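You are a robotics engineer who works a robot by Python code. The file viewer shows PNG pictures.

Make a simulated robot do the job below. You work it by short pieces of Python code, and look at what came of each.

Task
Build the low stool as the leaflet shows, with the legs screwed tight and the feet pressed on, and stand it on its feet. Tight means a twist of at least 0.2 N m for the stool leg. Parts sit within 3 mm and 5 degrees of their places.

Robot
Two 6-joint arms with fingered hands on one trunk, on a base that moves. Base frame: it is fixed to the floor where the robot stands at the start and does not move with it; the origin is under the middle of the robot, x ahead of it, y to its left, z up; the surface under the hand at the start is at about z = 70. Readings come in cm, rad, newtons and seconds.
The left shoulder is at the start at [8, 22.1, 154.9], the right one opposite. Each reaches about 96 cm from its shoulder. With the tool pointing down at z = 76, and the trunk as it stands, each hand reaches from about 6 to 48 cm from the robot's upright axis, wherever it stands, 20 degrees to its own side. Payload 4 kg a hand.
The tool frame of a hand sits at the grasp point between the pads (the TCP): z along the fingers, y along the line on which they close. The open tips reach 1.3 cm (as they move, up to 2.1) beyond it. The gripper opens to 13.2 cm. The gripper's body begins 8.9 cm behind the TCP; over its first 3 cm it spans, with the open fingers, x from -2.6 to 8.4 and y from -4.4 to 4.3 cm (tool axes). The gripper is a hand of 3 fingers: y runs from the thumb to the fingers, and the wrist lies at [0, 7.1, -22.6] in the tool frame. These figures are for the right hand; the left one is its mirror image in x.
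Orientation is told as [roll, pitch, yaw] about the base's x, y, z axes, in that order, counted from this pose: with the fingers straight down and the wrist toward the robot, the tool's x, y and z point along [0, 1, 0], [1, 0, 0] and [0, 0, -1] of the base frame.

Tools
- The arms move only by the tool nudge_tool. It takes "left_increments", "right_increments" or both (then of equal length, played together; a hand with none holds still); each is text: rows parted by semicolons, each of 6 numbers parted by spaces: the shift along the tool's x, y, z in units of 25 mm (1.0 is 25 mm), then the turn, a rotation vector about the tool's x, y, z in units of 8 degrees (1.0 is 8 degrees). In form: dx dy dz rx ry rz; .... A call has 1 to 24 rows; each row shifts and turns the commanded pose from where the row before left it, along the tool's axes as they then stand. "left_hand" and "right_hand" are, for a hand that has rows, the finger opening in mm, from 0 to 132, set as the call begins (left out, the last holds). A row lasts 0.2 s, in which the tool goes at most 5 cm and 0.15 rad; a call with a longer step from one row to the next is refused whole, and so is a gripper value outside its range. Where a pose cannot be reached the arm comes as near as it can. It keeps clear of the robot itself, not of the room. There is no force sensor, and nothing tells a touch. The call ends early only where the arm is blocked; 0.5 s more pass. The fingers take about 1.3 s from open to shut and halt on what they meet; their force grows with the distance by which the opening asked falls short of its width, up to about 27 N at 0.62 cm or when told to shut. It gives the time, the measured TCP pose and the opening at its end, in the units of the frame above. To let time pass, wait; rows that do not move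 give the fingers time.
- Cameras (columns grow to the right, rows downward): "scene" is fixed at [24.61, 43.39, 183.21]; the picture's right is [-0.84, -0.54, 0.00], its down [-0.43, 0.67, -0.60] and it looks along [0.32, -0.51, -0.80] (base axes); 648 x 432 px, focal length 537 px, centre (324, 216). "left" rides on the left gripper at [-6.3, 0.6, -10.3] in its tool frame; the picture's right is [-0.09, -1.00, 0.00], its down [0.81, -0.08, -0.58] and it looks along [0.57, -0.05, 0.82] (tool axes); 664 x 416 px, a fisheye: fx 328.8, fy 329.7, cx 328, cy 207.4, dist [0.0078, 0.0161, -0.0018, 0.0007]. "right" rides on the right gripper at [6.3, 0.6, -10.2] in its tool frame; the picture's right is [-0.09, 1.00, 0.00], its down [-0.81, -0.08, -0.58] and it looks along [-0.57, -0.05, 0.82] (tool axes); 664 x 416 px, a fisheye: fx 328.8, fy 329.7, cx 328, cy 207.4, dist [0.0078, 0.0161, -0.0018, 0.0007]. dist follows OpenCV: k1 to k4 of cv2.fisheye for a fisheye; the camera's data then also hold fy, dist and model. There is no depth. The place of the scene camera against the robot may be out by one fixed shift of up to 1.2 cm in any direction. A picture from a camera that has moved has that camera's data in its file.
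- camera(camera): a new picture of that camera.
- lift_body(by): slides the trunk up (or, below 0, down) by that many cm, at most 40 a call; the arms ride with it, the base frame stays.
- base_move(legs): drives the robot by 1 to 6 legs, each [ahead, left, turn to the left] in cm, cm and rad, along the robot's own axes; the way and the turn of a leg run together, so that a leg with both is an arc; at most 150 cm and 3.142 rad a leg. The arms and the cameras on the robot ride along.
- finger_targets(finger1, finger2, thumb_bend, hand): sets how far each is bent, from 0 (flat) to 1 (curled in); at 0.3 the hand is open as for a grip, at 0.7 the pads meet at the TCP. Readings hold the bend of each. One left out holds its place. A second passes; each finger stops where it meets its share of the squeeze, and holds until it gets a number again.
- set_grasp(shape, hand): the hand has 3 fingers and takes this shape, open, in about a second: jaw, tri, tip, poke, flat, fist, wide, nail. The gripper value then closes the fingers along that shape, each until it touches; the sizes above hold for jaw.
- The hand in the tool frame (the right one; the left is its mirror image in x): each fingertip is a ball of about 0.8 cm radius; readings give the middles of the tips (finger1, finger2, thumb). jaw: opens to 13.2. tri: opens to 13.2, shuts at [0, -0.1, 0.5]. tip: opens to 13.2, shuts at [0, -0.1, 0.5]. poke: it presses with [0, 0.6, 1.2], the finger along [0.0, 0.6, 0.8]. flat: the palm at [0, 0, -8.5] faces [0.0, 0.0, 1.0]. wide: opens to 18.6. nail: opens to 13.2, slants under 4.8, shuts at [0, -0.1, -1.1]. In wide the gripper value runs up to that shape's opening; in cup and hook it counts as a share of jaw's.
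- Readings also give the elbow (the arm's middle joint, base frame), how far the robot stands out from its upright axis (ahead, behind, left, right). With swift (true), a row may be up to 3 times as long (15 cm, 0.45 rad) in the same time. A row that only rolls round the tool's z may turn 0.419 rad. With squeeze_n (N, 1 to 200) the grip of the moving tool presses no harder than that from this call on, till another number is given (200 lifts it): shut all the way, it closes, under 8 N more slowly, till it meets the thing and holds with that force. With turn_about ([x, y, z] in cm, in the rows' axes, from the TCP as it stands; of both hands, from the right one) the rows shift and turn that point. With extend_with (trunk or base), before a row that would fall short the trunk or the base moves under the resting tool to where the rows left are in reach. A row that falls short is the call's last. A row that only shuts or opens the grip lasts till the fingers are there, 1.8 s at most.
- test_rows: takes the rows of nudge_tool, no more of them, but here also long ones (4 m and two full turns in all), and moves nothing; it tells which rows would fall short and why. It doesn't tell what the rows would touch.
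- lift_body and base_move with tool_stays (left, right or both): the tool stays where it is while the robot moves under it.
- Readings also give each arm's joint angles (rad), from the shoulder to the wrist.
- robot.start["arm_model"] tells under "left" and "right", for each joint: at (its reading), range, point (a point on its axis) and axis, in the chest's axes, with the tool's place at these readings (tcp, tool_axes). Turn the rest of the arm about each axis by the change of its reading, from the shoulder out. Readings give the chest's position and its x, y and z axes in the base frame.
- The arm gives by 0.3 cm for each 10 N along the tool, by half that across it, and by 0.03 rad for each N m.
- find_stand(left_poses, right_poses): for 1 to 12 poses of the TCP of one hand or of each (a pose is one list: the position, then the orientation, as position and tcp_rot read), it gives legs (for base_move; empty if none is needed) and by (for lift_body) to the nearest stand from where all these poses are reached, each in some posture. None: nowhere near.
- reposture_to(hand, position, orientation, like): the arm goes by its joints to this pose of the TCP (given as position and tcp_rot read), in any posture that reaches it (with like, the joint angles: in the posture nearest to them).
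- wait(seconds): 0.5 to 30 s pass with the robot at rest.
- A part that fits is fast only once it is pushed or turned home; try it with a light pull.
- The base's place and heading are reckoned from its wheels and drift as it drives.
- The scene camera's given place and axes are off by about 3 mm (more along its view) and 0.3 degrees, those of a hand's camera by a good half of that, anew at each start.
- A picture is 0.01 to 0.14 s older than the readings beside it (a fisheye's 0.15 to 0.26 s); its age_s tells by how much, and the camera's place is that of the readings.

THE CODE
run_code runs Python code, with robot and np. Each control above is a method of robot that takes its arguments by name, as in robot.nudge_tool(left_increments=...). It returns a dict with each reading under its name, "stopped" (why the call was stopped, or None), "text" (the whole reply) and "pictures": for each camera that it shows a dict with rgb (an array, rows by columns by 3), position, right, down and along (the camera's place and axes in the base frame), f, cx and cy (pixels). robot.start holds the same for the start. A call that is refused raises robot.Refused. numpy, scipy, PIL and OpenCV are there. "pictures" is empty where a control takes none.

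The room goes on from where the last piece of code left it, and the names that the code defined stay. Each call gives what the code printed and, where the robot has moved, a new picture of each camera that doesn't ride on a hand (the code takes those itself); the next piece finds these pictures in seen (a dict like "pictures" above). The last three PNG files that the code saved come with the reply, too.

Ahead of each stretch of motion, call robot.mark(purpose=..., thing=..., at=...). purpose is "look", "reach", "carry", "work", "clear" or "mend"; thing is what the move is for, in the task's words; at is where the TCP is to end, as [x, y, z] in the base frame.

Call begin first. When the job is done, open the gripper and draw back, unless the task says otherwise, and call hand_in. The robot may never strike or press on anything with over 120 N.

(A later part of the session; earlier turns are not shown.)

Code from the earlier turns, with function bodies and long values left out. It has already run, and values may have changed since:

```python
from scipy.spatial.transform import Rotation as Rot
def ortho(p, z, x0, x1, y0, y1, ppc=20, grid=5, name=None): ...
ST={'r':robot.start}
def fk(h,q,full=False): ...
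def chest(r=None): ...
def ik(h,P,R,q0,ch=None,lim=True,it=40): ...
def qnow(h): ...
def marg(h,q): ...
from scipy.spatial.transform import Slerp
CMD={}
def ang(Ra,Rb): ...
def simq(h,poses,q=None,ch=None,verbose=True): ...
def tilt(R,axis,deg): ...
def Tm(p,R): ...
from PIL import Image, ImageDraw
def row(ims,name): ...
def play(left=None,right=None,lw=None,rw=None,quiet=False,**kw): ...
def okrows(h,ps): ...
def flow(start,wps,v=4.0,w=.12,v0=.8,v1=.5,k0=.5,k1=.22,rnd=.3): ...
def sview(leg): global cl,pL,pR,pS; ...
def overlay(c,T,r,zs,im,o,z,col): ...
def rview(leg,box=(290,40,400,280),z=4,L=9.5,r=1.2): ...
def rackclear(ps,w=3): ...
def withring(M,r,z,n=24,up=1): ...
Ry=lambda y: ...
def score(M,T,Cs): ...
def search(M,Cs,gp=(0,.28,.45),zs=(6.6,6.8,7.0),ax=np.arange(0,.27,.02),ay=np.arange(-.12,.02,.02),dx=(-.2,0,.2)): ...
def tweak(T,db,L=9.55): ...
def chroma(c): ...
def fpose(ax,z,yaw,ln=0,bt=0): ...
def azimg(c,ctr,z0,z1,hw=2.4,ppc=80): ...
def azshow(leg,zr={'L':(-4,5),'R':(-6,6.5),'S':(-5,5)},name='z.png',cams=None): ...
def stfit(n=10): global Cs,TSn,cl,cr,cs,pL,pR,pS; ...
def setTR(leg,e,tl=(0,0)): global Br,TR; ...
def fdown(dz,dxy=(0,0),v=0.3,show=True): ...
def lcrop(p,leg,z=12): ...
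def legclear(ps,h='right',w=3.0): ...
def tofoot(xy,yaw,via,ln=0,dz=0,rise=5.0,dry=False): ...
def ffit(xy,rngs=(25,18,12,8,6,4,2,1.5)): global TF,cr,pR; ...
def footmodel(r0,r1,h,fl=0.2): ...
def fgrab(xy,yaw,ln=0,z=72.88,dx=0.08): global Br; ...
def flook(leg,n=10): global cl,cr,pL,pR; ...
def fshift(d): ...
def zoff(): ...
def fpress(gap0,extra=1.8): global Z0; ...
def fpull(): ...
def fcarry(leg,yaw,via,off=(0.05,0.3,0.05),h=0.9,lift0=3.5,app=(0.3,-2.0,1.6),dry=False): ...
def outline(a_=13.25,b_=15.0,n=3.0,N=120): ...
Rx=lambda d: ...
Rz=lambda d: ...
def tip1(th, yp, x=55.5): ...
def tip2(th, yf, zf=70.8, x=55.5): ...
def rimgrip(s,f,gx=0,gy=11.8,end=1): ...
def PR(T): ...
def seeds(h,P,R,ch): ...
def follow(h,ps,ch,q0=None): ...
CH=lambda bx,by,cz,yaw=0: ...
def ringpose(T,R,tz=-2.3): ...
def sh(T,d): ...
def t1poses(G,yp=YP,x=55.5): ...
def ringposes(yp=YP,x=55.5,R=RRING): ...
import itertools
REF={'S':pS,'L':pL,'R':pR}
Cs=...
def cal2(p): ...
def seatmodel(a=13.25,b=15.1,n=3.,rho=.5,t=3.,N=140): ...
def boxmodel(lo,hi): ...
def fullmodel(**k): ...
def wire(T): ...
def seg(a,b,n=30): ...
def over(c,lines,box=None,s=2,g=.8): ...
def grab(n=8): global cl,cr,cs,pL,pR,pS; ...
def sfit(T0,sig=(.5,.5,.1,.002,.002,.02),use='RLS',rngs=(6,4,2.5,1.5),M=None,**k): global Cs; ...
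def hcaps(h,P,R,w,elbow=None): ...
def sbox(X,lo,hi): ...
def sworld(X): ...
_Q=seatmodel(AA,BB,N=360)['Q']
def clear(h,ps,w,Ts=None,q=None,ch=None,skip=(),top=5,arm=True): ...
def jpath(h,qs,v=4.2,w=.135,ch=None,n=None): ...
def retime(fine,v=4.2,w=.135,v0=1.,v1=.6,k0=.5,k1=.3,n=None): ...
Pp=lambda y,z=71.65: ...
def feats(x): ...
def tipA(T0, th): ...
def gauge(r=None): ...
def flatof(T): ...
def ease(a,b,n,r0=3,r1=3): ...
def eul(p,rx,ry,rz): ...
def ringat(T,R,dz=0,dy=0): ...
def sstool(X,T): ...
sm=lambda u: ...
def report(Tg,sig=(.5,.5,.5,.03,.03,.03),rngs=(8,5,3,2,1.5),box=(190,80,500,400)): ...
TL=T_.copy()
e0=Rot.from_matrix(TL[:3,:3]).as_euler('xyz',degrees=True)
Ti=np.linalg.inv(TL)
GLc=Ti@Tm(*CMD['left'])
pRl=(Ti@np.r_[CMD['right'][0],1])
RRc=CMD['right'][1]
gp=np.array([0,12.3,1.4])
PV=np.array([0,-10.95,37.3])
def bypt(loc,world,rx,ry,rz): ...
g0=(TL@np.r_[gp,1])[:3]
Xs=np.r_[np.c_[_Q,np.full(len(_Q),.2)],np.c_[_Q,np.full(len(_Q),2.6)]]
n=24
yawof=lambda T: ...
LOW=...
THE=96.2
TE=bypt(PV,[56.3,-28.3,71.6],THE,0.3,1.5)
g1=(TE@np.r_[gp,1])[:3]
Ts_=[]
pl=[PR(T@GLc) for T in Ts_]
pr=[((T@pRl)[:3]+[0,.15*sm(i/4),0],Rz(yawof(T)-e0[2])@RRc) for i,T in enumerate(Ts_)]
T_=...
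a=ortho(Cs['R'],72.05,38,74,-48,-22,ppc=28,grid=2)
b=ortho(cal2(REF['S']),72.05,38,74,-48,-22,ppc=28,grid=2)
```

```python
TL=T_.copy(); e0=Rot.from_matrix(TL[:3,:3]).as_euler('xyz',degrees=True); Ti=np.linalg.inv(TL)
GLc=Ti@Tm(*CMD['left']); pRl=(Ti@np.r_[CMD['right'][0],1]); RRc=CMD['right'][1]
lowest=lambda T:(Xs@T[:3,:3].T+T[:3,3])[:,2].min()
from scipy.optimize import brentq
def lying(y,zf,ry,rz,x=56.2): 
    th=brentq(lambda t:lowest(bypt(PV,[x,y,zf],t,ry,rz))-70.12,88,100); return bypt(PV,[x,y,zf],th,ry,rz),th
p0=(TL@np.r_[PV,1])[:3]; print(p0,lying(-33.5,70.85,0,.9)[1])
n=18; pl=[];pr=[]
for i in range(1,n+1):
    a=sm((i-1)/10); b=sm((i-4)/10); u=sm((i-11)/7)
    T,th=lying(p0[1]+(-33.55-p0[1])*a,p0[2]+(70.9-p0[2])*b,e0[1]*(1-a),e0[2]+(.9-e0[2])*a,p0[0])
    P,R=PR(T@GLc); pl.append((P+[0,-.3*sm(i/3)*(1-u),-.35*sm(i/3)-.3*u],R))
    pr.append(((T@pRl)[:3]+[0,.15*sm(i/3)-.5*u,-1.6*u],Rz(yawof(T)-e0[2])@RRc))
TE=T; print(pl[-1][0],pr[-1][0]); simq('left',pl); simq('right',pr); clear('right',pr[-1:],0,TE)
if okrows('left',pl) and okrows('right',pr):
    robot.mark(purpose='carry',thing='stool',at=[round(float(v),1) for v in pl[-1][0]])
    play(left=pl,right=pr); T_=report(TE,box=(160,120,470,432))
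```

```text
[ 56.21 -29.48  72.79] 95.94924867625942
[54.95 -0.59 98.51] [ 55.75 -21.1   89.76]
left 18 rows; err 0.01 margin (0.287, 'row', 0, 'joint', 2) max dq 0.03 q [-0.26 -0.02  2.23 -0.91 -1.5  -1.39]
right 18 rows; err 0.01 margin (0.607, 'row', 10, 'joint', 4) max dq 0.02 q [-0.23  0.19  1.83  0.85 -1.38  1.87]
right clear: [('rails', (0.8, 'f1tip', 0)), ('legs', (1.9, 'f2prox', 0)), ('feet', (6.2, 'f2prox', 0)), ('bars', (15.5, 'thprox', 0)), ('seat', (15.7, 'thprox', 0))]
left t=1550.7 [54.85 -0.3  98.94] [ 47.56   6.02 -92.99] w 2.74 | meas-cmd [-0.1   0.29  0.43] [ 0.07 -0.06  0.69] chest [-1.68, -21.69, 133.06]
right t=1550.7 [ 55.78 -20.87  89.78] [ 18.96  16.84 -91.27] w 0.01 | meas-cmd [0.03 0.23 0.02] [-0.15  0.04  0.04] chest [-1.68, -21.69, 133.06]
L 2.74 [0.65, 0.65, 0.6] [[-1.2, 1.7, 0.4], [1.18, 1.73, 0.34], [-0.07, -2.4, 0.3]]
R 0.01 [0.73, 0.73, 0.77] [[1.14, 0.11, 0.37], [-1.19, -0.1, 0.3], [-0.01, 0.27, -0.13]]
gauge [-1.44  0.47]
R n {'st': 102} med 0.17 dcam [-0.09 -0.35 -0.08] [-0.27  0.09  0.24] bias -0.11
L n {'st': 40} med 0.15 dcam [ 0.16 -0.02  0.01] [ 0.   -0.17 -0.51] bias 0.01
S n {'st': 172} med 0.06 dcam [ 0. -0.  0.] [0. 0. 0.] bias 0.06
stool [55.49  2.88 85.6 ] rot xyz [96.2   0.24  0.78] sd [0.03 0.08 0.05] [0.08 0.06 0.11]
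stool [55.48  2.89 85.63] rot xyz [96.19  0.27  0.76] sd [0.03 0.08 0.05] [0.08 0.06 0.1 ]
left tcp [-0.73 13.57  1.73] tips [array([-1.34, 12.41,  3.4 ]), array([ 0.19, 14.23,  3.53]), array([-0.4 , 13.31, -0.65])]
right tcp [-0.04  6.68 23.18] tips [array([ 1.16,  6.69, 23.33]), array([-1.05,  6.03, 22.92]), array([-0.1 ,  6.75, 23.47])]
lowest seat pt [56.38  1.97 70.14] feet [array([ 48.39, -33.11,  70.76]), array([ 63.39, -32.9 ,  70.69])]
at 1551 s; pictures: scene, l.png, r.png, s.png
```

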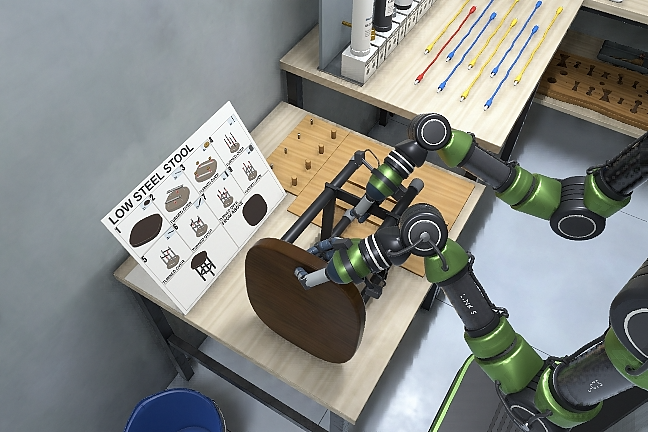

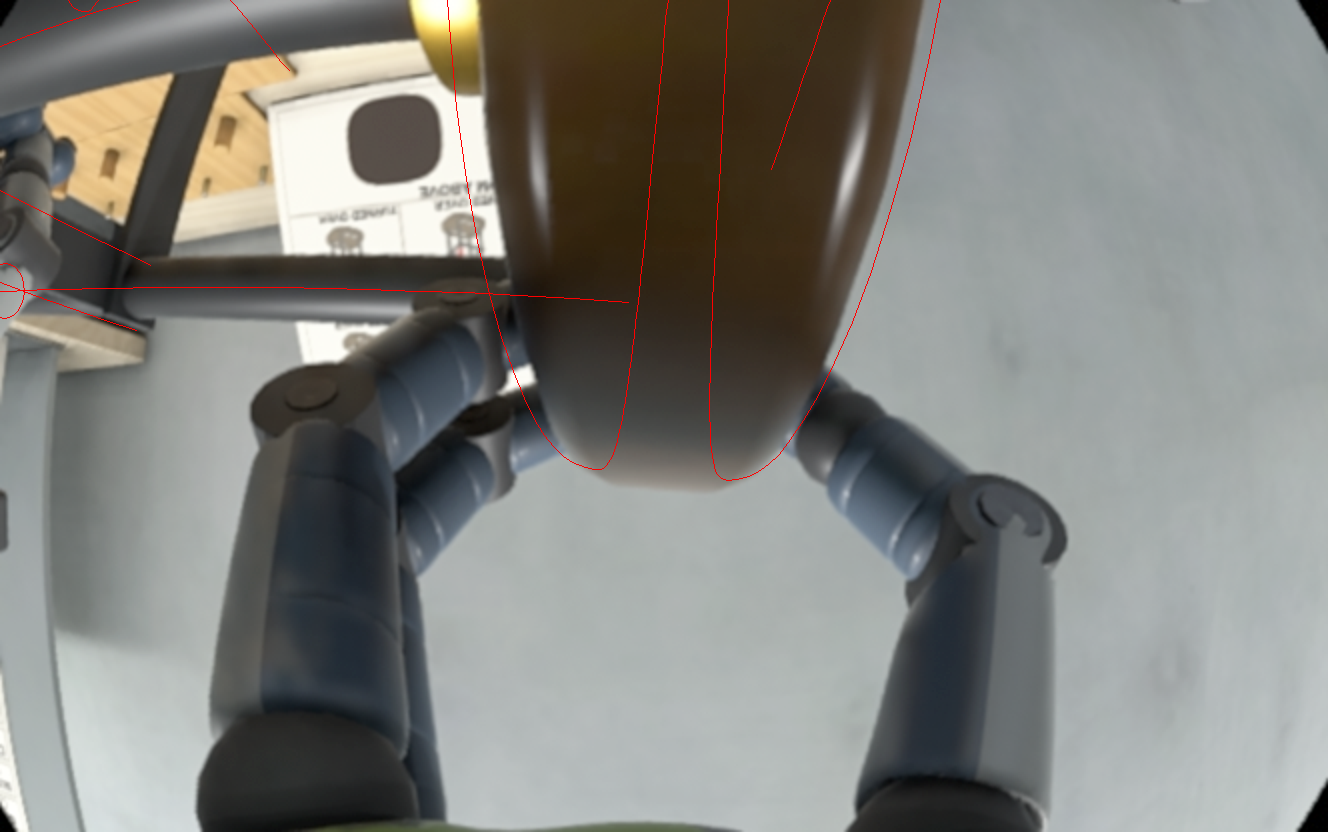

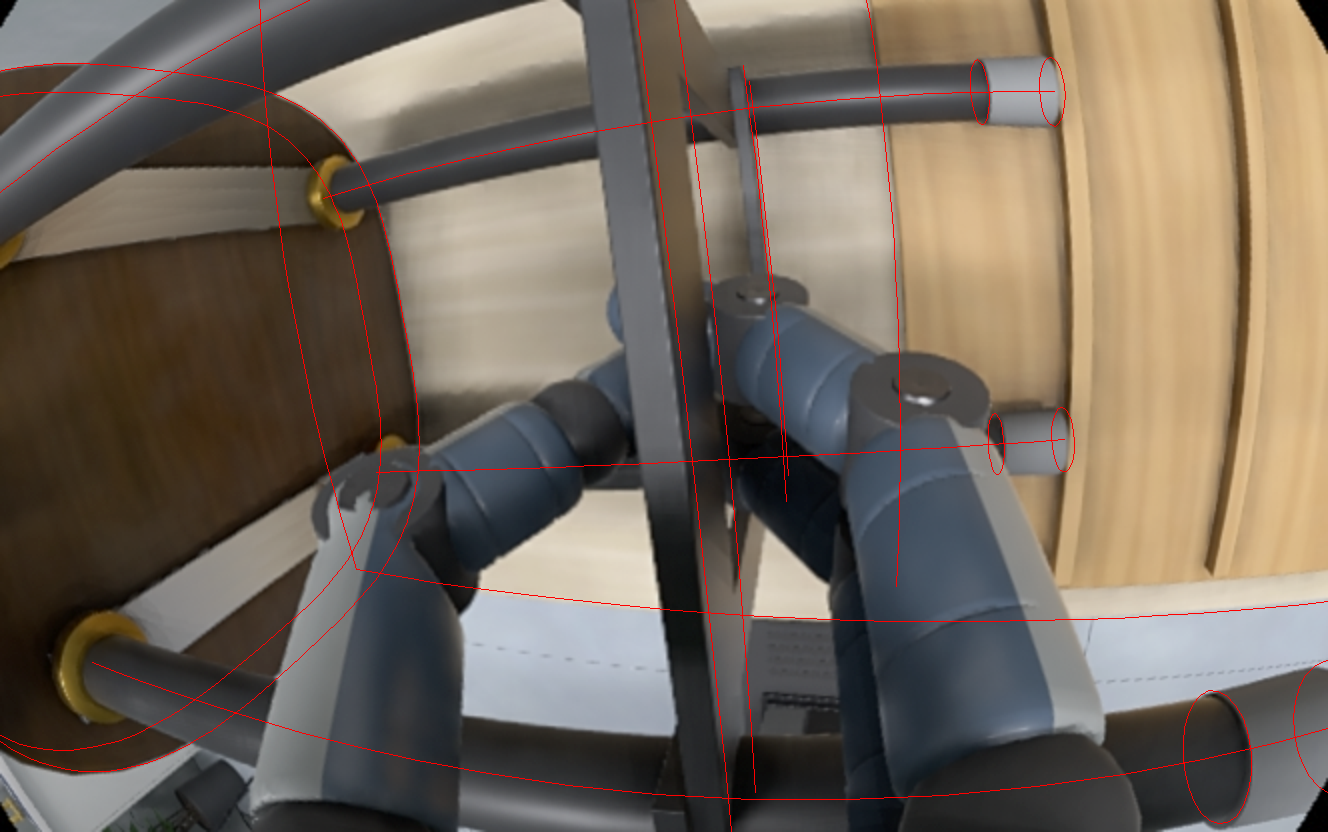

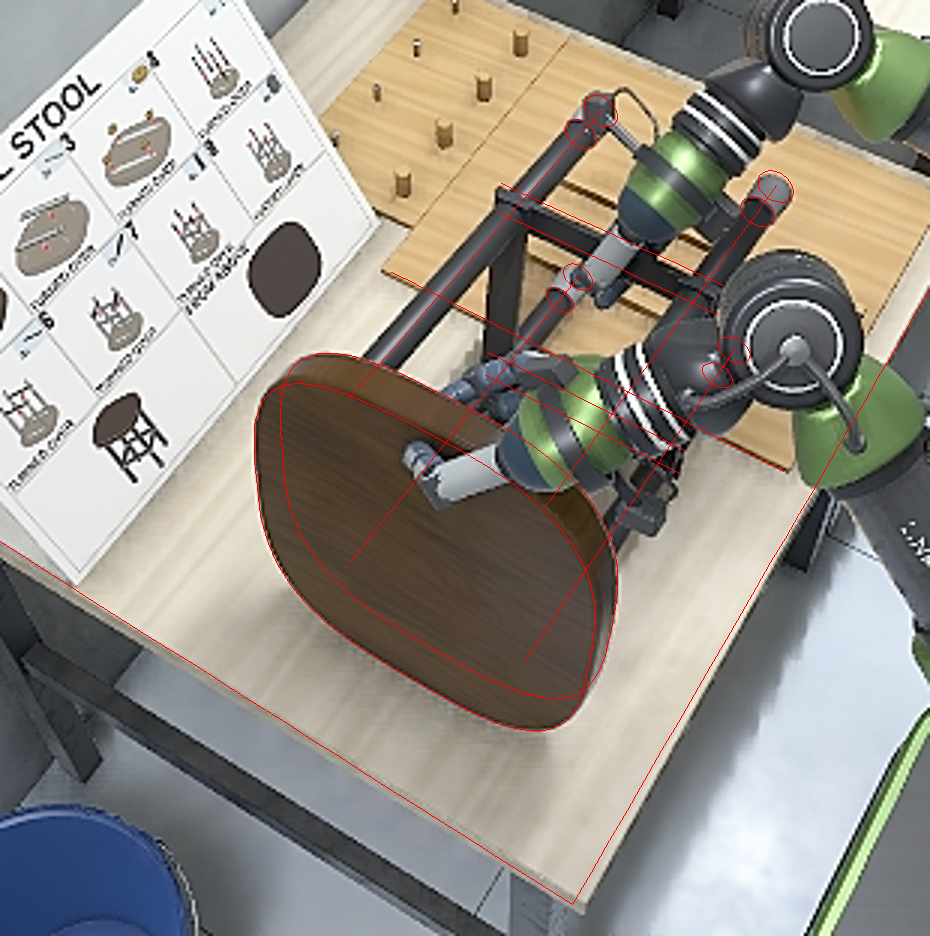

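```python
TLY=T_.copy(); PV2=np.array([0,-9.6,37.4])
T2=lambda th,d=(0,0,0): bypt(PV2,np.array([55.9,-33.7,72.05])+d,th,0,.9)
print(T2(96.2)[:3,3],TLY[:3,3],lowest(T2(96.2)))
def Rsp(s,p,ro):
    s,p=np.radians([s,p]); z=np.array([np.sin(s)*np.cos(p),-np.cos(s)*np.cos(p),-np.sin(p)]); y=np.array([0,0,1.])-z*z[2]; y/=np.linalg.norm(y)
    return tilt(np.c_[np.cross(y,z),y,z],[0,0,1],ro)
NOSE=np.array([[1.15,.2,.33],[-1.15,.2,.33],[0,.1,-.13],[1.2,2.15,-.35],[-1.2,2.15,-.35],[0,-1.9,-.9]]); NR=np.array([.8,.8,.8,.9,.9,.9])
def pushpose(T,R,xy,depth=0):
    n=T[:3,2]; d=(NOSE@R.T)@n+NR; k=d.argmax(); c=R@NOSE[k]+NR[k]*n
    return ((T@[xy[0],xy[1],depth,1])[:3]-c,R),k
def quiet(f,*a,**k):
    import io,contextlib
    with contextlib.redirect_stdout(io.StringIO()): return f(*a,**k)
res={}
for th,xy in ((96,(0,7)),(122,(0,7)),(148,(0,7))):
    out=[]; T=T2(th); F=T[:3,:3]@[0,.45,1]; F/=np.linalg.norm(F)
    for s,p,ro in itertools.product((10,20,30,40),(-10,0,10,20,30,40),range(-90,91,30)):
        R=Rsp(s,p,ro); (P,_),k=pushpose(T,R,xy); q,e=ik('left',P,R,[.6 if th<110 else 0,.2,1.5,.6,-1.3,-1.9+np.radians(-ro)*0],None,lim=False)
        if e>.1: continue
        m=min(marg('left',q).min(),abs(q[4]))
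        if m<.15: continue
        c=quiet(clear,'left',[(P,R)],0,T,q=q,skip=[('seat','tip'),('seat','mid')])
        if c>1.2: out.append((round(float(m),2),(s,p,ro),c,k,np.round(R.T@F,2),np.round(q,1)))
    res[th]=out; print(th,len(out))
    for o in sorted(out,key=lambda o:-min(o[0],.45)+abs(o[4][1])*.6)[:14]: print('  ',o)
```

```text
[55.33  2.44 85.63] [55.48  2.89 85.63] 70.14172024417749
96 51
   (0.52, (40, -10, 0), 2.2, np.int64(1), array([-0.6 ,  0.18,  0.78]), array([ 0.5,  0.1,  1.6,  1. , -1.5, -1.4]))
   (0.44, (10, -10, 30), 2.9, np.int64(1), array([-0.06,  0.2 ,  0.98]), array([ 0.5,  0.3,  1.3,  1.1, -1.6, -2.1]))
   (0.39, (30, -10, 0), 2.4, np.int64(1), array([-0.46,  0.16,  0.87]), array([ 0.5,  0.2,  1.5,  1. , -1.6, -1.5]))
   (0.4, (10, -10, 60), 3.3, np.int64(1), array([0.05, 0.2 , 0.98]), array([ 0.5,  0.2,  1.3,  1.4, -1.3, -2.6]))
   (0.46, (10, 0, 60), 3.1, np.int64(1), array([0.2 , 0.29, 0.94]), array([ 0.5,  0.2,  1.4,  1.2, -1.3, -2.5]))
   (0.57, (20, -10, 30), 3.3, np.int64(1), array([-0.19,  0.29,  0.94]), array([ 0.5,  0.2,  1.4,  1.1, -1.4, -2. ]))
   (0.43, (40, 0, 0), 2.9, np.int64(1), array([-0.6 ,  0.31,  0.74]), array([ 0.5,  0.1,  1.7,  0.9, -1.6, -1.3]))
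   (0.47, (20, -10, 60), 2.5, np.int64(1), array([-0.02,  0.35,  0.94]), array([ 0.5,  0.1,  1.5,  1.4, -1.2, -2.5]))
   (0.51, (10, 10, 60), 2.8, np.int64(1), array([0.33, 0.37, 0.87]), array([ 0.5,  0.2,  1.6,  1. , -1.4, -2.5]))
   (0.71, (30, -10, 30), 2.7, np.int64(1), array([-0.32,  0.37,  0.87]), array([ 0.5,  0.1,  1.6,  1.1, -1.3, -1.9]))
   (0.41, (10, 0, 30), 3.4, np.int64(1), array([0.03, 0.35, 0.94]), array([ 0.5,  0.3,  1.4,  1. , -1.6, -2.1]))
   (0.52, (20, 0, 30), 3.0, np.int64(1), array([-0.11,  0.43,  0.9 ]), array([ 0.5,  0.2,  1.5,  0.9, -1.5, -2. ]))
   (0.56, (20, 0, 60), 2.4, np.int64(1), array([0.12, 0.43, 0.9 ]), array([ 0.5,  0.1,  1.6,  1.2, -1.2, -2.4]))
   (0.5, (10, 20, 60), 2.4, np.int64(0), array([0.46, 0.44, 0.77]), array([ 0.5,  0.2,  1.7,  0.9, -1.4, -2.5]))
122 55
   (0.52, (30, -10, 30), 1.4, np.int64(1), array([-0.56, -0.  ,  0.83]), array([ 0.2,  0. ,  2. ,  0.9, -1.3, -1.4]))
   (0.72, (10, -10, 60), 2.3, np.int64(1), array([-0.34, -0.02,  0.94]), array([ 0.3,  0.1,  1.8,  1.2, -1.2, -2.1]))
   (0.45, (20, 0, 30), 2.0, np.int64(1), array([-0.35,  0.04,  0.94]), array([ 0.2,  0.2,  2. ,  0.8, -1.6, -1.5]))
   (0.64, (10, 0, 60), 2.8, np.int64(1), array([-0.2 ,  0.07,  0.98]), array([ 0.3,  0.2,  1.9,  1. , -1.3, -2. ]))
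   (0.46, (30, 0, 30), 2.1, np.int64(1), array([-0.48,  0.12,  0.87]), array([ 0.2,  0.1,  2.1,  0.7, -1.5, -1.3]))
   (0.6, (20, -10, 60), 2.5, np.int64(1), array([-0.42,  0.13,  0.9 ]), array([ 0.3,  0. ,  2. ,  1. , -1.1, -2. ]))
   (0.58, (10, 10, 60), 3.3, np.int64(1), array([-0.05,  0.15,  0.99]), array([ 0.2,  0.2,  2. ,  0.8, -1.4, -2. ]))
   (0.46, (10, 10, 90), 2.6, np.int64(1), array([0.04, 0.16, 0.99]), array([ 0.3,  0.1,  2. ,  1.1, -1.1, -2.5]))
   (0.5, (10, 20, 90), 2.8, np.int64(1), array([0.21, 0.16, 0.97]), array([ 0.2,  0.2,  2. ,  0.9, -1.3, -2.5]))
   (0.48, (10, 30, 90), 2.9, np.int64(1), array([0.37, 0.16, 0.91]), array([ 0.2,  0.3,  2.1,  0.7, -1.4, -2.5]))
   (0.46, (10, 40, 90), 2.9, np.int64(0), array([0.53, 0.16, 0.84]), array([ 0.2,  0.3,  2.1,  0.6, -1.5, -2.5]))
   (0.36, (10, 0, 30), 1.7, np.int64(1), array([-0.2 , -0.04,  0.98]), array([ 0.3,  0.3,  1.9,  0.9, -1.7, -1.6]))
   (0.52, (20, 0, 60), 2.8, np.int64(1), array([-0.28,  0.21,  0.94]), array([ 0.2,  0.1,  2. ,  0.9, -1.2, -1.9]))
   (0.45, (10, 20, 60), 3.3, np.int64(1), array([0.1 , 0.24, 0.97]), array([ 0.2,  0.3,  2. ,  0.7, -1.6, -2. ]))
148 30
   (0.44, (10, 20, 60), 2.3, np.int64(1), array([-0.28, -0.01,  0.96]), array([-0.2,  0.4,  2.1,  0.4, -1.6, -1.7]))
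   (0.49, (10, 10, 60), 1.7, np.int64(1), array([-0.42, -0.09,  0.9 ]), array([-0.2,  0.3,  2.1,  0.5, -1.4, -1.6]))
   (0.4, (20, 10, 60), 1.6, np.int64(1), array([-0.49,  0.03,  0.87]), array([-0.2,  0.3,  2.2,  0.3, -1.4, -1.5]))
   (0.47, (10, 10, 90), 1.8, np.int64(1), array([-0.4 ,  0.13,  0.9 ]), array([-0.2,  0.2,  2.1,  0.6, -1. , -2.1]))
   (0.45, (10, 20, 90), 2.3, np.int64(1), array([-0.24,  0.13,  0.96]), array([-0.2,  0.3,  2.1,  0.5, -1.2, -2.1]))
   (0.45, (10, 30, 90), 2.7, np.int64(1), array([-0.07,  0.13,  0.99]), array([-0.3,  0.4,  2.1,  0.3, -1.4, -2.1]))
   (0.46, (10, 40, 90), 2.9, np.int64(1), array([0.1 , 0.13, 0.99]), array([-0.3,  0.5,  2.1,  0.2, -1.5, -2.2]))
   (0.4, (20, 20, 60), 2.6, np.int64(1), array([-0.36,  0.11,  0.93]), array([-0.3,  0.4,  2.2,  0.2, -1.6, -1.5]))
   (0.44, (20, 10, 90), 1.4, np.int64(4), array([-0.41,  0.27,  0.87]), array([-0.2,  0.2,  2.1,  0.3, -0.9, -1.9]))
   (0.41, (20, 40, 90), 2.5, np.int64(1), array([0.08, 0.27, 0.96]), array([-0.4,  0.5,  2.2,  0. , -1.6, -2.1]))
   (0.27, (10, 30, 60), 2.8, np.int64(1), array([-0.13,  0.08,  0.99]), array([-0.3,  0.5,  2.1,  0.2, -1.7, -1.7]))
   (0.34, (30, 20, 60), 2.7, np.int64(1), array([-0.44,  0.21,  0.87]), array([-0.4,  0.3,  2.2, -0. , -1.6, -1.4]))
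   (0.37, (20, 30, 90), 2.3, np.int64(1), array([-0.09,  0.27,  0.96]), array([-0.3,  0.4,  2.2,  0.1, -1.4, -2. ]))
   (0.36, (20, 20, 90), 1.9, np.int64(1), array([-0.25,  0.27,  0.93]), array([-0.3,  0.3,  2.2,  0.2, -1.2, -1.9]))
at 1551 s; pictures: none, as the robot has not moved
```

```python
def handhand(pL_,wL,pR_,wR,qL=None,qR=None):
    c,C=chest(); out=[]
    def pts(h,p,w,q):
        el=None if q is None else c+C@fk(h,q,True)[2][2]; cp=hcaps(h,*p,w,el)
        return np.concatenate([seg(a,b,8) for n,a,b,r0 in cp]),np.repeat([r0 for *_,r0 in cp],8),np.repeat([n for n,*_ in cp],8)
    A,ra,na=pts('left',pL_,wL,qL); B,rb,nb=pts('right',pR_,wR,qR); D=np.linalg.norm(A[:,None]-B,axis=-1)-ra[:,None]-rb; i,j=np.unravel_index(D.argmin(),D.shape)
    return round(float(D.min()),1),str(na[i]),str(nb[j])
def rimg(s,end,gy=11.6,gx=0,pit=0):
    G=rimgrip(s,-1,gx,gy,end); G[2,3]-=.12; return G
RP0,RP1=Rsp(10,-6,52),Rsp(12,15,62)
carry=[T2(t) for t in (148,156,164,172,180)]+[T2(180,(0,d,1.5)) for d in (0,12,24,34)]+[T2(180,(0,34,-2.05))]
for s in (25,35,45,55):
    G=rimg(s,1); ps=[PR(T@G) for T in carry]; pre=(ps[0][0]-8*ps[0][1][:,2],ps[0][1])
    m,wh,Q=follow('right',[pre]+ps,chest(),qnow('right')); print('R',s,'%.2f'%m,wh,Q[0],Q[5],Q[-1]); clear('right',ps,2.7,carry,q=Q[1],skip=[('seat','tip')])
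    for y in (7,5): print('   hh',y,handhand(pushpose(T2(148),RP1,(0,y))[0],0,ps[0],6.5,np.array([-.2,.35,2.1,.45,-1.5,-1.65]),Q[1]))
for s in (25,35,45,55):
    G=rimg(s,-1); ps=[PR(T@G) for T in carry]; pre=(ps[0][0]-8*ps[0][1][:,2],ps[0][1])
    m,wh,Q=follow('left',[pre]+ps,chest(),np.array([-.2,.35,2.1,.45,-1.5,-1.65])); m2,wh2,Q2=follow('left',[pre]+ps,chest()); print('L',s,'%.2f'%m,wh,Q[0],Q[5],Q[-1],'| best %.2f'%m2,Q2[0]); clear('left',ps,2.7,carry,q=Q2[1],skip=[('seat','tip')])
```

```text
R 25 0.34 (5, 4) [ 0.42  0.34  2.1   1.76 -1.5   2.21] [ 0.67  0.39  1.32  2.3  -1.66  1.84] [-0.04  0.08  1.69  2.26 -1.09  1.42]
right clear: [('seat', (1.5, 'f2mid', 9)), ('legs', (3.5, 'f2mid', 0)), ('bars', (3.8, 'f2mid', 0)), ('t2', (10.3, 'wrist', 4)), ('rails', (15.7, 'fore', 0))]
   hh 7 (0.9, 'f1mid', 'thtip')
   hh 5 (2.8, 'f1mid', 'thtip')
R 35 0.31 (0, 2) [ 0.42  0.2   2.26  1.68 -1.38  2.13] [ 0.68  0.28  1.49  2.27 -1.51  1.77] [-0.1  -0.01  1.79  2.3  -0.91  1.26]
right clear: [('seat', (1.5, 'f2mid', 9)), ('legs', (3.2, 'f2prox', 0)), ('bars', (3.5, 'f2mid', 0)), ('t2', (10.3, 'wrist', 4)), ('rails', (16.4, 'f2prox', 0))]
   hh 7 (0.9, 'f1mid', 'thtip')
   hh 5 (2.8, 'f1mid', 'thtip')
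R 45 0.18 (0, 2) [ 0.39  0.05  2.38  1.6  -1.25  2.01] [ 0.68  0.17  1.63  2.25 -1.35  1.69] [-0.18 -0.08  1.87  2.41 -0.73  1.02]
right clear: [('seat', (1.2, 'f2prox', 9)), ('legs', (2.5, 'f2prox', 0)), ('bars', (2.9, 'f2prox', 0)), ('t2', (10.3, 'wrist', 4)), ('rails', (16.2, 'f2prox', 0))]
   hh 7 (0.9, 'f1mid', 'thtip')
   hh 5 (2.8, 'f1mid', 'thtip')
R 55 0.09 (0, 2) [ 0.32 -0.11  2.48  1.53 -1.07  1.84] [ 0.66  0.06  1.76  2.23 -1.19  1.59] [-0.29 -0.13  1.91  2.65 -0.57  0.65]
right clear: [('seat', (0.9, 'f2prox', 9)), ('legs', (1.7, 'f2prox', 9)), ('bars', (2.2, 'f2prox', 9)), ('t2', (10.3, 'wrist', 4)), ('rails', (16.1, 'f2prox', 0))]
   hh 7 (0.9, 'f1mid', 'thtip')
   hh 5 (2.8, 'f1mid', 'thtip')
L 25 -2.09 (3, 5) [ 0.18  0.06  1.17  2.84 -1.62 -4.95] [-0.28  0.1   1.72  2.28 -0.85 -5.01] [ 0.51  0.21  1.53  2.27 -1.51 -4.55] | best 0.39 [ 0.18  0.06  1.17 -0.3   1.62 -1.8 ]
left clear: [('seat', (1.5, 'f2mid', 9)), ('legs', (3.5, 'f1mid', 0)), ('bars', (3.8, 'f1mid', 0)), ('table', (8.6, 'wrist', 0)), ('tleg', (12.1, 'wrist', 0))]
L 35 0.59 (0, 4) [ 0.13 -0.1   1.38 -0.25  1.42 -1.95] [-0.35  0.03  1.81 -0.76  0.67 -2.1 ] [ 0.51  0.1   1.66 -0.89  1.36 -1.49] | best 0.59 [ 0.13 -0.1   1.38 -0.25  1.42 -1.95]
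left clear: [('seat', (1.5, 'f2mid', 9)), ('legs', (3.2, 'f1prox', 0)), ('bars', (3.5, 'f1mid', 0)), ('table', (9.7, 'wrist', 0)), ('tleg', (13.6, 'wrist', 0))]
L 45 0.52 (6, 'sing') [ 0.04 -0.23  1.56 -0.14  1.24 -2.15] [-0.45 -0.02  1.86 -0.52  0.51 -2.47] [ 0.49 -0.    1.79 -0.9   1.2  -1.6 ] | best 0.52 [ 0.04 -0.23  1.56 -0.14  1.24 -2.15]
left clear: [('seat', (1.2, 'f1prox', 9)), ('legs', (2.5, 'f1prox', 0)), ('bars', (2.9, 'f1prox', 0)), ('table', (11.0, 'wrist', 0)), ('tleg', (15.6, 'wrist', 0))]
L 55 -0.05 (5, 5) [-0.1  -0.33  1.71  0.04  1.08 -2.45] [-0.56 -0.03  1.88 -0.07  0.43 -3.05] [ 0.44 -0.1   1.89 -0.88  1.03 -1.75] | best -0.05 [-0.1  -0.33  1.71  0.04  1.08 -2.45]
left clear: [('seat', (0.9, 'f1prox', 9)), ('legs', (1.7, 'f1prox', 9)), ('bars', (2.2, 'f1prox', 9)), ('table', (12.7, 'wrist', 0)), ('rails', (16.1, 'f1prox', 0))]
at 1551 s; pictures: none, as the robot has not moved
```

```python
RP0,RP1=Rsp(10,-6,52),Rsp(12,15,62); qL1=np.array([-.2,.35,2.1,.45,-1.5,-1.65])
for s in (25,35,45):
    G=rimgrip(s,1,0,12,-1); G[2,3]-=.12; ps=[PR(T@G) for T in carry]; pre=(ps[0][0]-8*ps[0][1][:,2],ps[0][1])
    m,wh,Q=follow('left',[pre]+ps,chest(),qL1); print('L+',s,'%.2f'%m,wh,Q[0],Q[5],Q[-1]); clear('left',ps,2.7,carry,q=Q[1],skip=[('seat','tip')])
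gl=CMD['left']; gr=CMD['right']
gl0=(gl[0]+[0,.5,.15],gl[1]); L1=(gl0[0]-4*gl[1][:,2]+[0,.8,2.2],gl[1])
pa=[(gl[0]+[0,.3,.1],gl[1]),gl0,gl0]+flow(gl0,[L1],v=1.8,v0=.6,v1=1.2,k1=.6)
gr0=(gr[0]+[0,-.7,0],gr[1]); R1=(gr0[0]+[-2.2,-2.5,8.5],gr[1])
ra=[(gr[0]+[0,-.2,0],gr[1]),(gr[0]+[0,-.45,0],gr[1]),gr0]+flow(gr0,[R1],v=2.6,v0=.6,v1=1.6,k1=.6)
print(len(pa),len(ra)); clear('left',pa[2:],5.5,TLY); clear('right',ra[2:],4.6,TLY)
qa,_,_=simq('left',pa); qb,_,_=simq('right',ra)
Ppu,k=pushpose(TLY,RP0,(0,7),-1.2); qp,e=ik('left',*Ppu,[.5,.25,1.35,1.3,-1.35,-2.5],None,lim=False); print(Ppu[0],k,qp,e)
Pv=(Ppu[0]+[-2,5,4],Ppu[1]); qv=qa+(qp-qa)*.55; c,C=chest(); p,R=fk('left',qv); print('mid',c+C@p)
qv,e=ik('left',np.array([51.,10.5,101.5]),C@R,qv,None,lim=False)
pb=retime(jpath('left',[qa,qv,qp]),w=.14,v0=1.5,v1=.4,k1=.3); pb[-1]=Ppu; print(len(pb)); print(np.array([p for p,R in pb]).T); clear('left',pb,np.clip(5.5-np.arange(len(pb))*.6,0,9),TLY,q=qa); simq('left',pb,qa)
GR=rimg(30,1,gy=11.2); Pg,Rg=PR(T2(147)@GR); Rpre=(Pg-9.5*Rg[:,2],Rg); qr,e=ik('right',*Rpre,[.42,.27,2.2,1.72,-1.44,2.17],None,lim=False); print(Rpre[0],qr,e)
rb=retime(jpath('right',[qb,qr]),w=.14,v0=1.8,v1=.5,k1=.3,n=len(pb)); rb[-1]=Rpre; print(np.array([p for p,R in rb]).T); clear('right',rb,8,TLY,q=qb); simq('right',rb,qb)
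ths=np.arange(96,152,3.); clear('right',[Rpre]*len(ths),8,[T2(t) for t in ths],q=qr)
```

```text
L+ 25 -0.01 (9, 4) [ 0.38  0.02  1.57  1.39 -1.6  -1.33] [-0.27  0.22  2.    0.61 -1.56 -0.64] [ 0.52  0.31  1.82  0.97 -1.96 -1.17]
left clear: [('seat', (1.5, 'thmid', 9)), ('legs', (4.9, 'thmid', 9)), ('bars', (5.1, 'thmid', 9)), ('rails', (17.0, 'thprox', 0)), ('table', (20.2, 'neck', 0))]
L+ 35 0.08 (9, 4) [ 0.36 -0.12  1.76  1.35 -1.47 -1.16] [-0.35  0.16  2.09  0.45 -1.48 -0.46] [ 0.52  0.21  1.95  0.92 -1.87 -1.04]
left clear: [('seat', (1.5, 'thmid', 9)), ('legs', (4.6, 'thmid', 0)), ('bars', (4.8, 'thmid', 0)), ('rails', (16.8, 'thprox', 0)), ('table', (20.9, 'neck', 0))]
L+ 45 0.17 (9, 4) [ 0.32 -0.25  1.93  1.27 -1.32 -0.99] [-0.44  0.12  2.14  0.25 -1.42 -0.26] [ 0.5   0.12  2.08  0.84 -1.76 -0.91]
left clear: [('seat', (1.4, 'f2prox', 9)), ('bars', (3.6, 'cam', 0)), ('legs', (3.8, 'cam', 9)), ('rails', (16.6, 'thprox', 0)), ('table', (21.7, 'neck', 0))]
8 9
left clear: [('seat', (0.6, 'f2tip', 4)), ('legs', (3.2, 'f2prox', 0)), ('bars', (3.8, 'f2tip', 2)), ('rails', (15.7, 'f2prox', 0)), ('table', (26.3, 'f2tip', 0))]
right clear: [('rails', (1.3, 'thtip', 4)), ('legs', (2.0, 'f2prox', 0)), ('feet', (3.9, 'f2prox', 3)), ('bars', (15.5, 'thprox', 0)), ('seat', (15.6, 'thprox', 0))]
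left 8 rows; err 0.01 margin (0.175, 'row', 7, 'joint', 2) max dq 0.04 q [-0.25 -0.    2.39 -0.91 -1.61 -1.54]
right 9 rows; err 0.01 margin (0.415, 'row', 8, 'joint', 4) max dq 0.05 q [-0.16  0.22  2.05  0.88 -1.59  2.03]
[56.28  4.68 93.55] 1 [ 0.56  0.28  1.33  1.24 -1.42 -2.45] 0.000699797329470622
mid [55.1  -3.8  87.49]
21
[[ 52.13  52.35  52.62  52.71  52.57  52.28  51.92  51.52  51.07  50.79  51.08  51.85  52.91  53.97  54.73  55.24  55.62  55.89  56.09  56.23  56.28]
 [  1.9    3.99   6.88   9.46  11.33  12.3   12.45  11.88  10.7    9.29   8.03   6.93   6.01   5.36   5.03   4.86   4.77   4.72   4.7    4.69   4.68]
 [103.43 103.29 103.2  103.17 103.04 102.78 102.42 102.   101.56 101.03 100.29  99.34  98.25  97.11  96.2   95.48  94.86  94.38  93.98  93.66  93.55]]
left clear: [('seat', (0.7, 'f2tip', 1)), ('legs', (5.2, 'f2tip', 0)), ('bars', (5.2, 'f2tip', 0)), ('table', (14.9, 'cam', 20)), ('tleg', (18.7, 'cam', 20))]
left 21 rows; err 0.01 margin (0.057, 'row', 8, 'joint', 4) max dq 0.20 q [ 0.56  0.28  1.33  1.24 -1.42 -2.45]
[ 51.   -38.83 118.28] [ 0.43  0.27  2.21  1.72 -1.45  2.21] 1.7563343642379236e-05
[[ 53.77  54.01  54.26  54.48  54.57  54.54  54.38  54.11  53.8   53.47  53.12  52.81  52.51  52.23  51.99  51.76  51.57  51.41  51.24  51.09  51.  ]
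 [-24.81 -25.46 -26.35 -27.57 -28.78 -30.05 -31.33 -32.57 -33.59 -34.51 -35.31 -35.95 -36.51 -37.   -37.4  -37.76 -38.04 -38.28 -38.51 -38.71 -38.83]
 [ 99.05 100.05 101.41 103.2  104.94 106.73 108.48 110.15 111.51 112.72 113.76 114.59 115.32 115.94 116.45 116.91 117.27 117.57 117.88 118.13 118.28]]
right clear: [('legs', (4.4, 'f2tip', 0)), ('feet', (5.1, 'f2mid', 0)), ('rails', (5.7, 'thtip', 0)), ('seat', (17.0, 'thmid', 0)), ('bars', (17.9, 'thmid', 0))]
right 21 rows; err 0.01 margin (0.351, 'row', 20, 'joint', 2) max dq 0.08 q [ 0.43  0.27  2.21  1.72 -1.45  2.21]
right clear: [('seat', (2.1, 'f2tip', 18)), ('legs', (5.0, 'f2tip', 18)), ('bars', (5.4, 'f2tip', 18)), ('rails', (16.3, 'f2mid', 14)), ('feet', (20.5, 'f2mid', 5))]
at 1551 s; pictures: none, as the robot has not moved
```

```python
gl0=(gl[0]+[0,.45,.15],gl[1]); L1=(gl0[0]-4*gl[1][:,2]+[0,-.2,2.6],gl[1])
pa=[(gl[0]+[0,.3,.1],gl[1]),gl0,gl0]+flow(gl0,[L1],v=1.8,v0=.6,v1=1.2,k1=.6)
clear('left',pa[2:],5.5,TLY); qa,_,_=simq('left',pa)
best=[]
for f1,f2,dq5,dq3,dq1 in itertools.product((.45,.55),(0,),(0,.15,.3),(0,.15,.3),(.1,.2,.3)):
    qv=qa+(qp-qa)*f1+[dq1,-.1,dq3,0,dq5,0]
    pb=retime(jpath('left',[qa,qv,qp]),w=.14,v0=1.5,v1=.4,k1=.3); pb[-1]=Ppu
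    c_=quiet(clear,'left',pb[:-4],np.clip(5.5-np.arange(len(pb))*.6,0,9),TLY,q=qa); m=quiet(simq,'left',pb,qa)[2]; P_=np.array([p for p,R in pb])
    best.append((c_,m,len(pb),round(float(np.linalg.norm(np.diff(P_,axis=0),axis=1).sum()),1),(f1,dq5,dq3,dq1)))
for b in sorted([b for b in best if b[0]>=1.2],key=lambda b:b[3])[:12]: print(b)
```

```text
left clear: [('seat', (1.1, 'thtip', 0)), ('legs', (3.2, 'f2prox', 0)), ('bars', (3.8, 'f2prox', 0)), ('rails', (15.7, 'f2prox', 0)), ('table', (26.3, 'f2tip', 0))]
left 8 rows; err 0.01 margin (0.177, 'row', 7, 'joint', 2) max dq 0.04 q [-0.28  0.02  2.39 -0.93 -1.63 -1.53]
at 1551 s; pictures: none, as the robot has not moved
```

```python
print(sorted(best,key=lambda b:-b[0])[:5])
best=[]
for y1,z1,y2,z2 in itertools.product((5,8),(104,105),(9,12),(96,99)):
    sl=Slerp([0,1],Rot.from_matrix([L1[1],Ppu[1]]))
    pb=flow(L1,[(np.array([52.,y1,z1]),sl(.2).as_matrix()),(np.array([54.,y2,z2]),sl(.75).as_matrix()),Ppu],v=3.5,w=.14,v0=1.5,v1=.4,k1=.3)
    c_=quiet(clear,'left',pb[:-4],np.clip(5.5-np.arange(len(pb))*.6,0,9),TLY,q=qa); o=quiet(simq,'left',pb,qa); P_=np.array([p for p,R in pb])
    best.append((c_,o[2],len(pb),round(float(np.linalg.norm(np.diff(P_,axis=0),axis=1).sum()),1),(y1,z1,y2,z2),np.round(o[0],2)))
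for b in best: print(b)
print(np.degrees(ang(L1[1],Ppu[1])))
```

```text
[(0.6, 0.179, 19, 22.9, (0.45, 0.3, 0.3, 0.3)), (0.5, 0.179, 19, 24.5, (0.55, 0.3, 0.3, 0.3)), (0.1, 0.181, 18, 16.2, (0.45, 0.3, 0.3, 0.2)), (-0.2, 0.179, 19, 20.7, (0.45, 0.15, 0.3, 0.3)), (-0.3, 0.179, 19, 21.8, (0.55, 0.15, 0.3, 0.3))]
(1.3, 0.11, 16, 17.4, (5, 104, 9, 96), array([ 0.56,  0.28,  1.33,  1.24, -1.42, -2.45]))
(1.5, 0.11, 16, 17.2, (5, 104, 9, 99), array([ 0.56,  0.28,  1.33,  1.24, -1.42, -2.45]))
(1.4, 0.11, 16, 20.9, (5, 104, 12, 96), array([ 0.56,  0.28,  1.33,  1.24, -1.42, -2.45]))
(1.5, 0.11, 16, 20.7, (5, 104, 12, 99), array([ 0.56,  0.28,  1.33,  1.24, -1.42, -2.45]))
(1.8, 0.101, 16, 18.2, (5, 105, 9, 96), array([ 0.56,  0.28,  1.33,  1.24, -1.42, -2.45]))
(1.8, 0.101, 16, 17.9, (5, 105, 9, 99), array([ 0.56,  0.28,  1.33,  1.24, -1.42, -2.45]))
(1.8, 0.101, 16, 21.6, (5, 105, 12, 96), array([ 0.56,  0.28,  1.33,  1.24, -1.42, -2.45]))
(1.8, 0.101, 16, 21.2, (5, 105, 12, 99), array([ 0.56,  0.28,  1.33,  1.24, -1.42, -2.45]))
(1.4, 0.111, 16, 18.9, (8, 104, 9, 96), array([ 0.56,  0.28,  1.33,  1.24, -1.42, -2.45]))
(1.4, 0.111, 16, 18.4, (8, 104, 9, 99), array([ 0.56,  0.28,  1.33,  1.24, -1.42, -2.45]))
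(1.4, 0.111, 16, 21.9, (8, 104, 12, 96), array([ 0.56,  0.28,  1.33,  1.24, -1.42, -2.45]))
(1.4, 0.111, 16, 21.3, (8, 104, 12, 99), array([ 0.56,  0.28,  1.33,  1.24, -1.42, -2.45]))
(1.6, 0.105, 17, 19.8, (8, 105, 9, 96), array([ 0.56,  0.28,  1.33,  1.24, -1.42, -2.45]))
(1.6, 0.105, 17, 19.3, (8, 105, 9, 99), array([ 0.56,  0.28,  1.33,  1.24, -1.42, -2.45]))
(1.6, 0.105, 17, 22.8, (8, 105, 12, 96), array([ 0.56,  0.28,  1.33,  1.24, -1.42, -2.45]))
(1.6, 0.105, 17, 22.1, (8, 105, 12, 99), array([ 0.56,  0.28,  1.33,  1.24, -1.42, -2.45]))
88.74168197268564
at 1551 s; pictures: none, as the robot has not moved
```

```python
pb=flow(L1,[(np.array([52.,5,105]),sl(.2).as_matrix()),(np.array([54.,9,99]),sl(.75).as_matrix()),Ppu],v=3.5,w=.135,v0=1.5,v1=.4,k1=.3)
c1=min(clear('left',pb[:-3],w_,TLY,q=qa) for w_ in (0,2.5))
rb=retime(jpath('right',[qb,qr]),w=.14,v0=1.8,v1=.5,k1=.3,n=len(pb)); rb[-1]=Rpre; print(len(pb),max(ang(a[1],b[1]) for a,b in zip([ra[-1]]+rb[:-1],rb)))
if c1>.9 and okrows('left',pa+pb) and okrows('right',ra+rb):
    robot.mark(purpose='clear',thing='stool',at=[round(float(v),1) for v in L1[0]])
    play(left=pa,right=ra,lw=55,rw=46,quiet=True)
    if ST['ok']:
        robot.mark(purpose='reach',thing='seat',at=[round(float(v),1) for v in Ppu[0]])
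        play(left=pb,right=rb,lw=0,rw=80); print(qnow('left'),qnow('right')); T_=report(TLY,box=(160,120,470,432))
```

```text
left clear: [('seat', (1.5, 'f2tip', 0)), ('legs', (6.0, 'f2mid', 13)), ('bars', (6.2, 'f2mid', 0)), ('table', (16.4, 'cam', 13)), ('tleg', (20.0, 'cam', 13))]
left clear: [('seat', (1.6, 'f2tip', 0)), ('legs', (5.8, 'f2mid', 13)), ('bars', (6.0, 'f2mid', 13)), ('table', (16.4, 'cam', 13)), ('rails', (19.8, 'f2mid', 0))]
17 0.08512098754919234
left t=1557.7 [56.16  4.67 93.5 ] [  97.8   -37.82 -174.64] w 0.0 | meas-cmd [-0.12 -0.01 -0.05] [-0.17  0.04  0.16] chest [-1.68, -21.81, 133.13]
right t=1557.7 [ 51.16 -38.77 118.23] [ 29.68  56.89 -89.55] w 7.95 | meas-cmd [ 0.16  0.06 -0.05] [-0.11  0.17 -0.18] chest [-1.68, -21.81, 133.13]
[ 0.57  0.27  1.33  1.24 -1.42 -2.45] [ 0.42  0.27  2.23  1.7  -1.45  2.21]
L 0.0 [0.73, 0.73, 0.72] [[-1.28, 0.24, 0.32], [1.23, 0.25, 0.26], [-0.06, 0.22, 0.01]]
R 7.95 [0.46, 0.46, 0.46] [[1.22, 4.84, 0.45], [-1.23, 4.76, 0.44], [0.08, -4.88, 0.39]]
gauge [-0.03  0.08]
R n {'st': 175} med 0.14 dcam [-0.25 -0.1  -0.21] [0.03 0.23 0.12] bias -0.02
L n {'st': 39} med 0.12 dcam [ 0.    0.05 -0.05] [ 0.01  0.06 -0.29] bias -0.02
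S n {'st': 258} med 0.06 dcam [0. 0. 0.] [-0.  0.  0.] bias 0.05
stool [55.45  2.95 85.71] rot xyz [96.03  0.08  0.68] sd [0.02 0.06 0.04] [0.07 0.04 0.05]
stool [55.45  2.96 85.71] rot xyz [96.03  0.08  0.68] sd [0.02 0.06 0.04] [0.07 0.04 0.05]
left tcp [ 0.72  7.56 -2.51] tips [array([-0.17,  6.81, -1.86]), array([ 1.3 ,  8.71, -2.59]), array([ 0.51,  7.66, -2.49])]
right tcp [-4.83 36.71 38.03] tips [array([-3.55, 33.09, 41.25]), array([-5.68, 32.39, 40.26]), array([-4.56, 40.3 , 34.71])]
lowest seat pt [55.86  1.98 70.23] feet [array([ 48.35, -33.07,  70.92]), array([ 63.35, -32.9 ,  70.9 ])]
at 1558 s; pictures: scene, l.png, r.png, s.png
```

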